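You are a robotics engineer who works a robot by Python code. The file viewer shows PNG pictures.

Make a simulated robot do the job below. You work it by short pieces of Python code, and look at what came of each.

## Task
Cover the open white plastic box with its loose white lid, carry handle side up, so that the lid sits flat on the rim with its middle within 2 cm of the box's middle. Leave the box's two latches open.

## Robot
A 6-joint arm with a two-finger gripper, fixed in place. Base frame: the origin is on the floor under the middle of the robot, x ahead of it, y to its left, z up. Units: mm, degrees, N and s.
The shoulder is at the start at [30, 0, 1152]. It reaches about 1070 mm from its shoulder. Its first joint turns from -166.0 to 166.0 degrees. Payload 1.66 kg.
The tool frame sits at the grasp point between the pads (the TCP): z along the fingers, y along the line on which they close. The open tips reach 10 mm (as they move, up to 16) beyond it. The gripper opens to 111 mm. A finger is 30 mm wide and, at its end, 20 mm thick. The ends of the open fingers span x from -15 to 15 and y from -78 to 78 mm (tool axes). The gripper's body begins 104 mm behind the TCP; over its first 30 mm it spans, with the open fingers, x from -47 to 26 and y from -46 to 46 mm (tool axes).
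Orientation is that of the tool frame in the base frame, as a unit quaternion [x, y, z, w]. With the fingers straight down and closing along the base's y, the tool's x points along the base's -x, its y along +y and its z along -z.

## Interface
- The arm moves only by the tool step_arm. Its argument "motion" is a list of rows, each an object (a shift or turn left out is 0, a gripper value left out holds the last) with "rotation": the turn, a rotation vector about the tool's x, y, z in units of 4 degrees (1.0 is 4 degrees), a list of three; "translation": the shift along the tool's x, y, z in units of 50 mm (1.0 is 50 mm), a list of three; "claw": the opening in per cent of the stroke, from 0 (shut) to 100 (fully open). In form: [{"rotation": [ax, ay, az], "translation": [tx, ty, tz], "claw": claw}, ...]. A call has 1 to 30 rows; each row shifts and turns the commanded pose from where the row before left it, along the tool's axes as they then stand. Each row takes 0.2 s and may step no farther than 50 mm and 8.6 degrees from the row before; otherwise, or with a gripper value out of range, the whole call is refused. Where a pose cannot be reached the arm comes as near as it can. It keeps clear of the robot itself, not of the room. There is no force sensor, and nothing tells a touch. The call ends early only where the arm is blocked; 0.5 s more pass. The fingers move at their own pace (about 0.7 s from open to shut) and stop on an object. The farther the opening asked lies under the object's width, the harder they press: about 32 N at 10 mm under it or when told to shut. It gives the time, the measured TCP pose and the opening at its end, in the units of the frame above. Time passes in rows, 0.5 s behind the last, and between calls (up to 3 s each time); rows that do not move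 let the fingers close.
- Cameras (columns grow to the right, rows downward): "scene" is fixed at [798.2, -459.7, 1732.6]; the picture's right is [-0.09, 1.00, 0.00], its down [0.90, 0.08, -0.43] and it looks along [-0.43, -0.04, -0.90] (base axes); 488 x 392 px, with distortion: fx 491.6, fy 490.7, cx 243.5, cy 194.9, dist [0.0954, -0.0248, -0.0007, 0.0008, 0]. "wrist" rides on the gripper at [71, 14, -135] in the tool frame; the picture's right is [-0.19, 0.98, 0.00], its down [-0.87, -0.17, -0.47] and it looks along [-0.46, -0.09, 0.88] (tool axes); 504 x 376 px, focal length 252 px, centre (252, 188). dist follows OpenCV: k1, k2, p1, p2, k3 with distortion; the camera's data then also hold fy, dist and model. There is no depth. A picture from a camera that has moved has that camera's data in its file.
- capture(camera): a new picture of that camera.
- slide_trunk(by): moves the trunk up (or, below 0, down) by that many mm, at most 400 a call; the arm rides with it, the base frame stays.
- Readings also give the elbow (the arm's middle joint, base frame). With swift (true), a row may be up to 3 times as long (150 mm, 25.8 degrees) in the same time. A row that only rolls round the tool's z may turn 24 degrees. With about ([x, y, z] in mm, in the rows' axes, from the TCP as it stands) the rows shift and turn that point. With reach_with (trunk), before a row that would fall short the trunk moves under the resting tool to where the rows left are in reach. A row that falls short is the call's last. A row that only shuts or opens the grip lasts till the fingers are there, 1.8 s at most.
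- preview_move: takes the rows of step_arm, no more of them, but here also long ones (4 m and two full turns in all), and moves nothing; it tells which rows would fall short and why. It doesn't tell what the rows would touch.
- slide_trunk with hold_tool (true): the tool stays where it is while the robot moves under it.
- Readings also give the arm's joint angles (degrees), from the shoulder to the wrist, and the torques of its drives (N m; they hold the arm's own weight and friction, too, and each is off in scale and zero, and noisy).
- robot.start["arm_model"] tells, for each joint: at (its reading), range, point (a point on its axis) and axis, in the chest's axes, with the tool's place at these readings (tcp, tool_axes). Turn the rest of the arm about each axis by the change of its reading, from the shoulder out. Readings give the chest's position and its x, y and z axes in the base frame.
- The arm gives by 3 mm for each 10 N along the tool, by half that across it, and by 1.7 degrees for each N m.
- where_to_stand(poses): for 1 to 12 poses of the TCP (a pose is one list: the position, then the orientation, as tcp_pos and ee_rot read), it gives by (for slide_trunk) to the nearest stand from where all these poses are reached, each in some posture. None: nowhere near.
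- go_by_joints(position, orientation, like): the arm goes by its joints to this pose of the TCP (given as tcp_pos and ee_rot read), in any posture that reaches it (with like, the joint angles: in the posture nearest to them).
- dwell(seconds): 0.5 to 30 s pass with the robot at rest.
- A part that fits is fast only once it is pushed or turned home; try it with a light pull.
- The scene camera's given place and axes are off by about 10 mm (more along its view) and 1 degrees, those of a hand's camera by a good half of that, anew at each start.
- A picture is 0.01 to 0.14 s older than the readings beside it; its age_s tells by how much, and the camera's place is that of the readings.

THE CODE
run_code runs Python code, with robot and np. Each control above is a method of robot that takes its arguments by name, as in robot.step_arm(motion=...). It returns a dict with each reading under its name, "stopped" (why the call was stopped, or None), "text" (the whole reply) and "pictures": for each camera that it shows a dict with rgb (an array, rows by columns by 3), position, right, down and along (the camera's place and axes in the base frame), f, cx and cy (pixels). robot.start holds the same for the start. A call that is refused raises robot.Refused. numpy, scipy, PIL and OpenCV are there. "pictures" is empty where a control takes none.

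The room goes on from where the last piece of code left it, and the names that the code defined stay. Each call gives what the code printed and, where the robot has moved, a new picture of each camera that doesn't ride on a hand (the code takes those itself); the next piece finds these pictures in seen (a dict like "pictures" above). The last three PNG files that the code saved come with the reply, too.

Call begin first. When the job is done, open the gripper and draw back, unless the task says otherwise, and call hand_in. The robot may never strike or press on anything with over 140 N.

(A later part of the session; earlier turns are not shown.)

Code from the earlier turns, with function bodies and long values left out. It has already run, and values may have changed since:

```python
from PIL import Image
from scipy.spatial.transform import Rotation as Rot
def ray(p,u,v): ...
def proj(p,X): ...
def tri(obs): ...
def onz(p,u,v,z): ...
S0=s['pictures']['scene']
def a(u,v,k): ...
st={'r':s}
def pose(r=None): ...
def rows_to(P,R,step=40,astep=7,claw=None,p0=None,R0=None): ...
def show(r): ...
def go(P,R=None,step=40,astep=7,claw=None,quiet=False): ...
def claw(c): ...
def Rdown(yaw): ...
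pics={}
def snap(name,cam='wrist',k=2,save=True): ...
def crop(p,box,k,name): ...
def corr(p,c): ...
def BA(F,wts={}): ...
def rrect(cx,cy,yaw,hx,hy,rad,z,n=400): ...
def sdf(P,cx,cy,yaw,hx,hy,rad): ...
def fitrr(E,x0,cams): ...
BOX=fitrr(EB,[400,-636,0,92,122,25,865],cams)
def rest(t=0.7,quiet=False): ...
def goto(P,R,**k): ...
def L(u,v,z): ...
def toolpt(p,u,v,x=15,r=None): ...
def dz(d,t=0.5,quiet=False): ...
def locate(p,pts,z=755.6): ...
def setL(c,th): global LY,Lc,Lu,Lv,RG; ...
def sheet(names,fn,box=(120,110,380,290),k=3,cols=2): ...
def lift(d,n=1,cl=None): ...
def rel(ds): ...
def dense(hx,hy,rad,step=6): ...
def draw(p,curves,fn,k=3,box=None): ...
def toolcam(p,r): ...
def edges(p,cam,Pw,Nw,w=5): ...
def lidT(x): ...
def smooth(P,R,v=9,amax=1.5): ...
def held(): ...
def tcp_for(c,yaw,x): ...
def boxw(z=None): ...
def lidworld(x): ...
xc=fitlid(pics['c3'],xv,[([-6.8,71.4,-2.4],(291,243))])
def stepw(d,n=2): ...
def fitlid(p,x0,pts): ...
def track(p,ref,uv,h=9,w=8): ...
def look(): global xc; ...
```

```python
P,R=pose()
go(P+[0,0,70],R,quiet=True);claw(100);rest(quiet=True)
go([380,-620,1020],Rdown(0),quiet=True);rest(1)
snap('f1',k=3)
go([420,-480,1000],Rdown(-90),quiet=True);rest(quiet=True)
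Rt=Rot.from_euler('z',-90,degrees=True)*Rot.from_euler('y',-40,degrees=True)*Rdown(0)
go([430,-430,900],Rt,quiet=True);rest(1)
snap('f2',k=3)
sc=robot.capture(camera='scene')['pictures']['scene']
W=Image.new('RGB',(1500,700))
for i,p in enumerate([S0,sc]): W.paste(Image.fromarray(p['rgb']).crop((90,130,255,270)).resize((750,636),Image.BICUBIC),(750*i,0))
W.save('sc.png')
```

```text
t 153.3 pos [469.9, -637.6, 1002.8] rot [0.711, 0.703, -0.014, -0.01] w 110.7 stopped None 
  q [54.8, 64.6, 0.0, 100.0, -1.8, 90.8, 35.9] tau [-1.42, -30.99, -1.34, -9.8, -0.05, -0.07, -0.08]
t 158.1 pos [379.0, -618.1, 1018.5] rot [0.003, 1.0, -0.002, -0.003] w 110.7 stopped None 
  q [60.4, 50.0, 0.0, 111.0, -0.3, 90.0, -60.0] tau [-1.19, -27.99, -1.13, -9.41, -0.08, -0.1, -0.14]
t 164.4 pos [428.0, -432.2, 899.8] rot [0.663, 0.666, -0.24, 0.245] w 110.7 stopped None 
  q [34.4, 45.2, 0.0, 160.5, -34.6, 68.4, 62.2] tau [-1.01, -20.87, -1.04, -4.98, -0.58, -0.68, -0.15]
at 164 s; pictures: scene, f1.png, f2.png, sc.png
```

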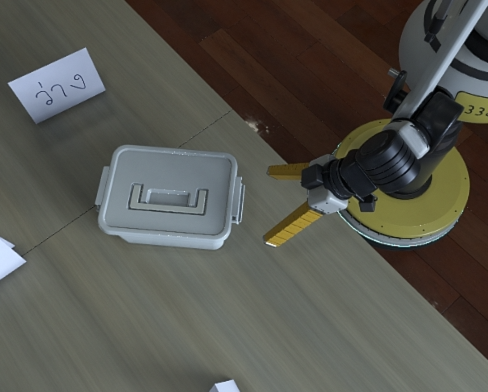

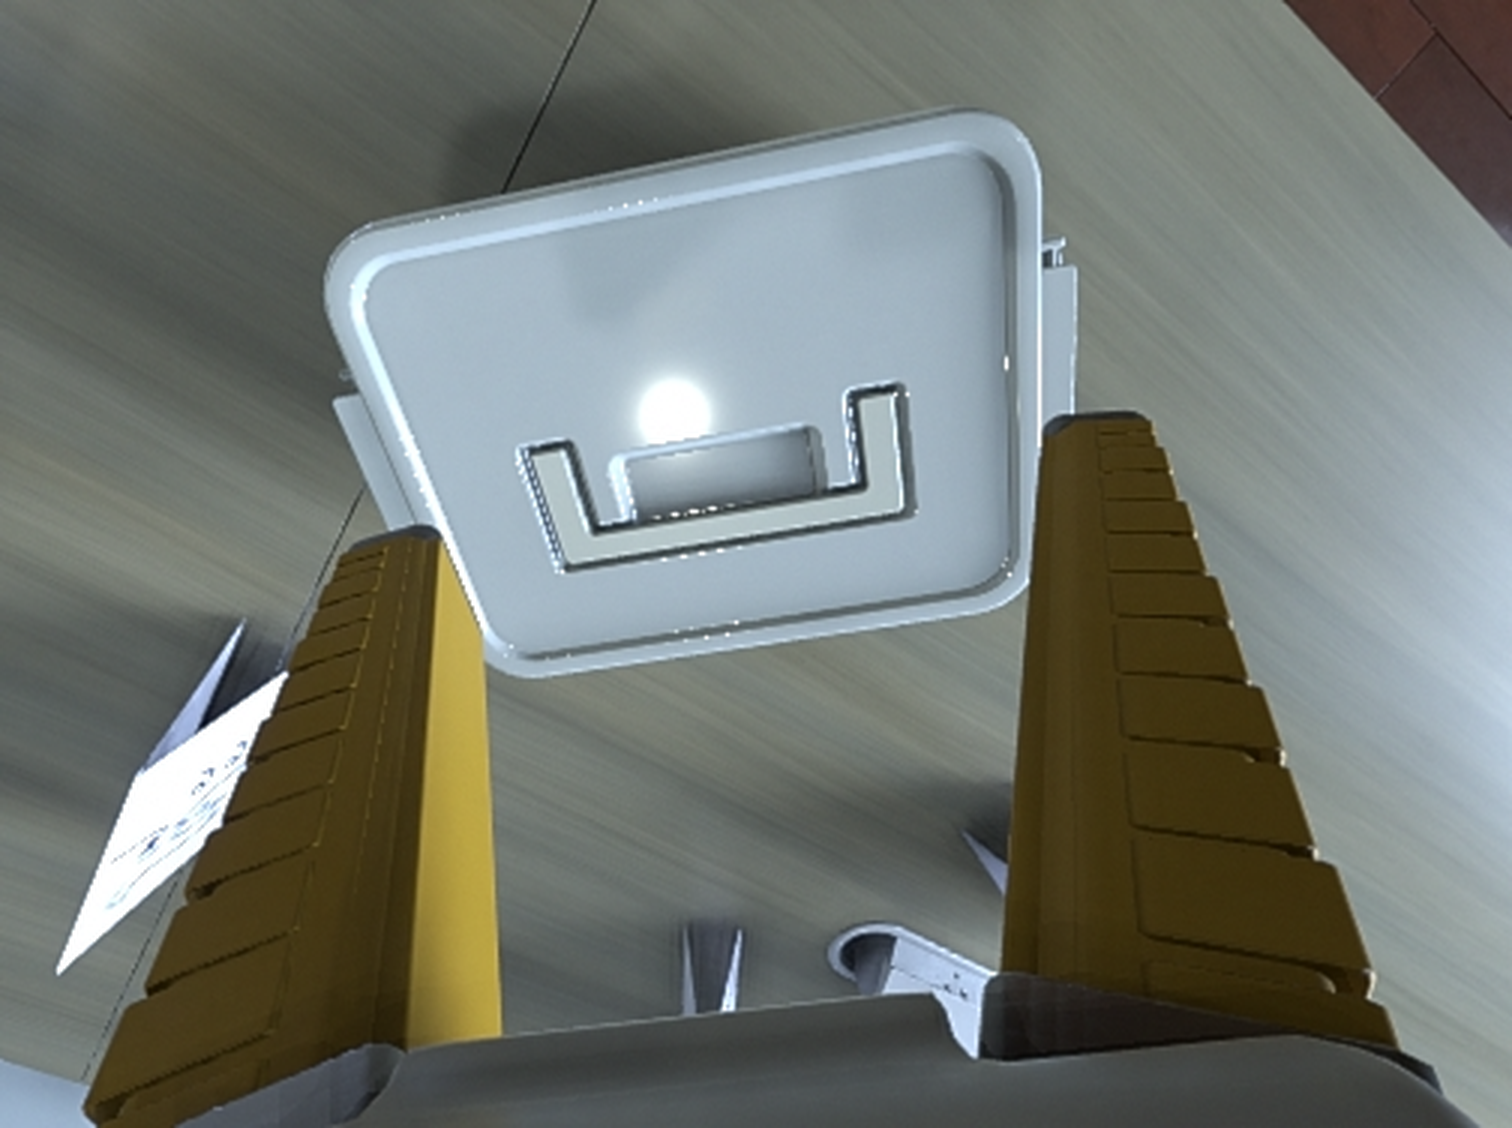

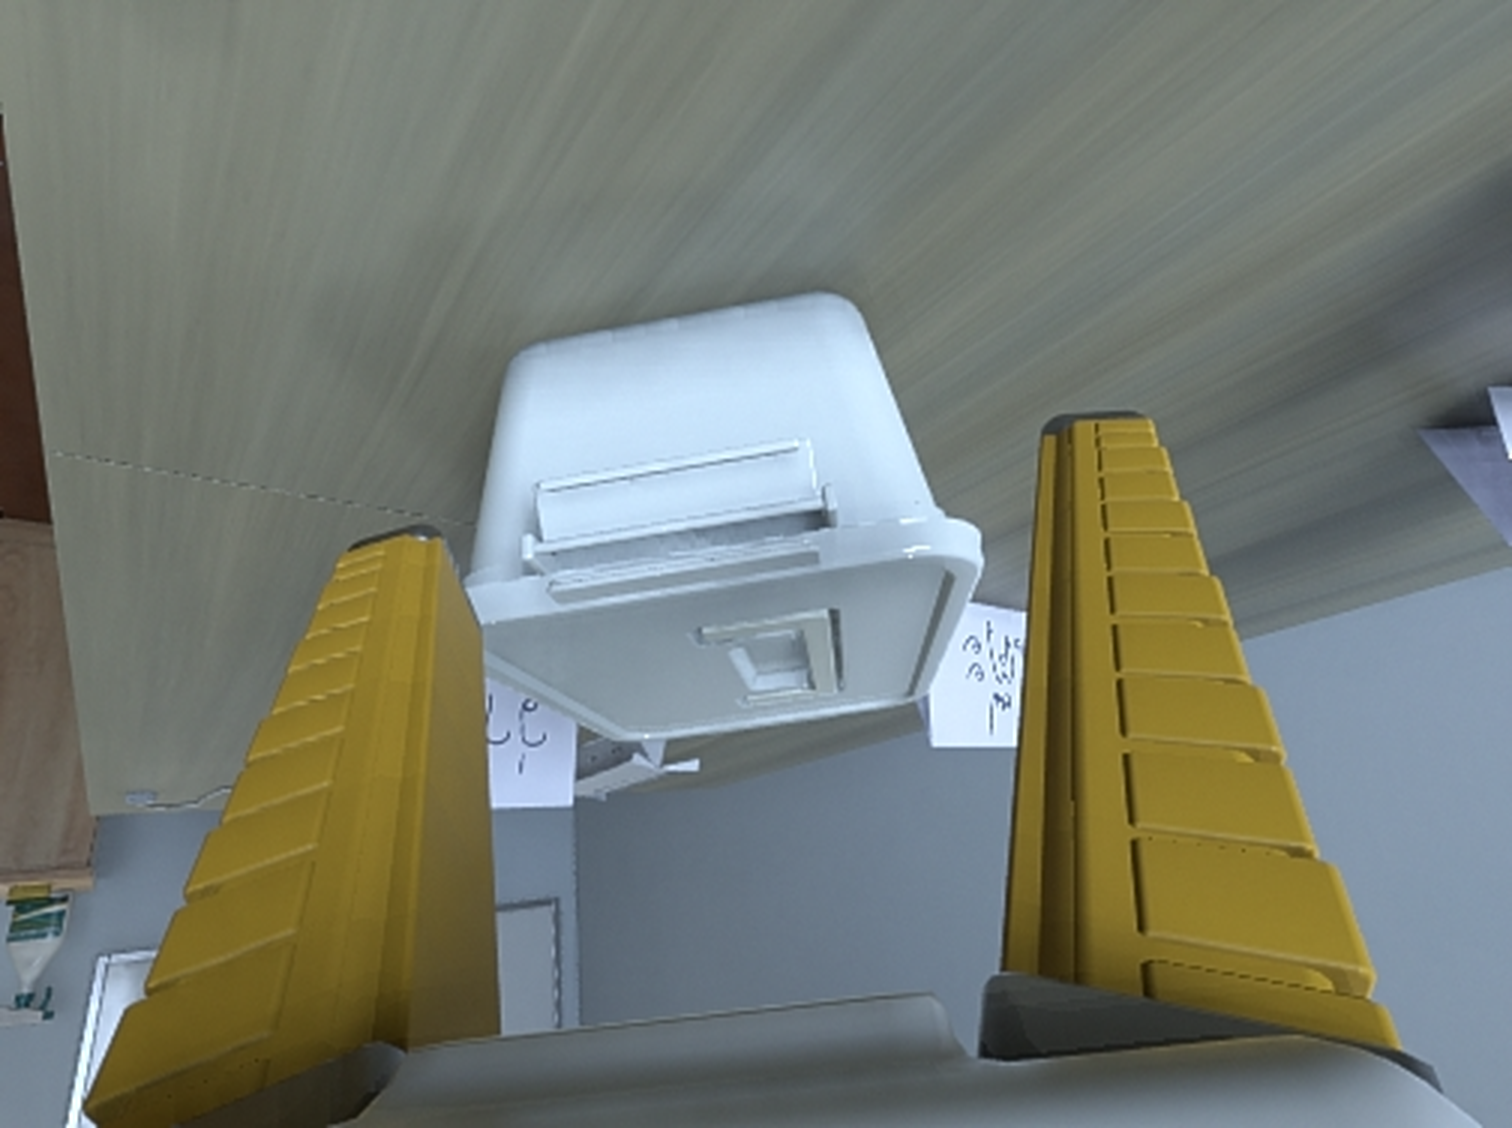

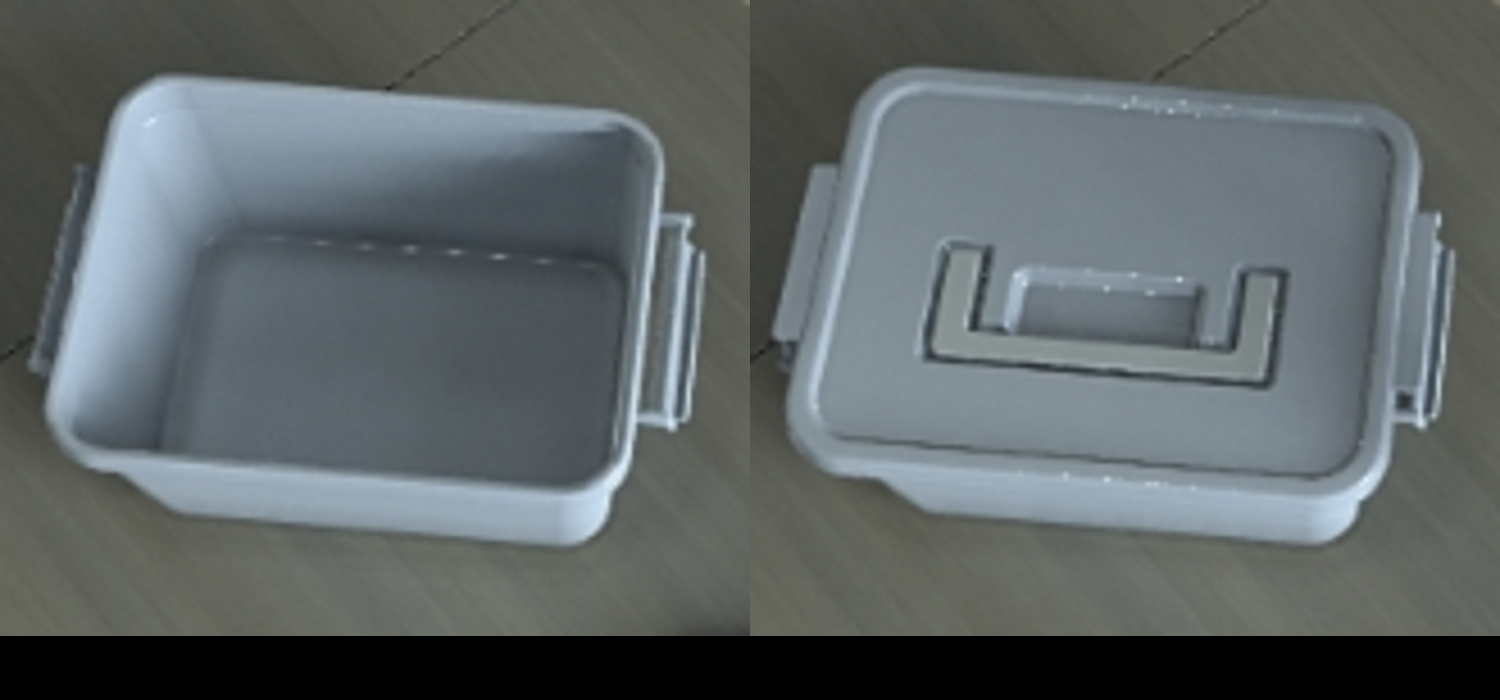

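```python
c,th=locate(pics['f1'],dict(hA=(530,454),hB=(895,393),hC=(568,565),hD=(904,508),hCi=(594,534),hDi=(868,487)),z=868.1)
print('lid',c.round(1),round(th,1),'box',BOX[:3].round(1),'offset',np.linalg.norm(c-BOX[:2]).round(1))
go([400,-380,1050],Rdown(-90),quiet=True);rest(1)
```

```text
lid [ 401.8 -637.7] -0.3 box [ 402.2 -636.1   -0.7] offset 1.6
t 167.1 pos [399.8, -375.7, 1050.8] rot [0.71, 0.704, -0.001, -0.001] w 110.7 stopped None 
  q [45.4, 22.6, 0.0, 124.9, -0.1, 90.0, 44.9] tau [-1.58, -18.76, -1.42, -8.6, -0.04, -0.08, -0.18]
at 167 s; pictures: scene
```

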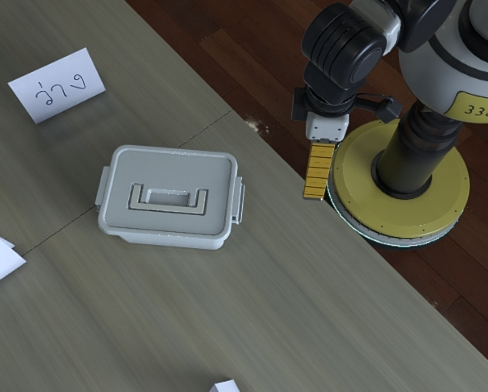

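Request:
hand_in()

```text
Handed in.
```

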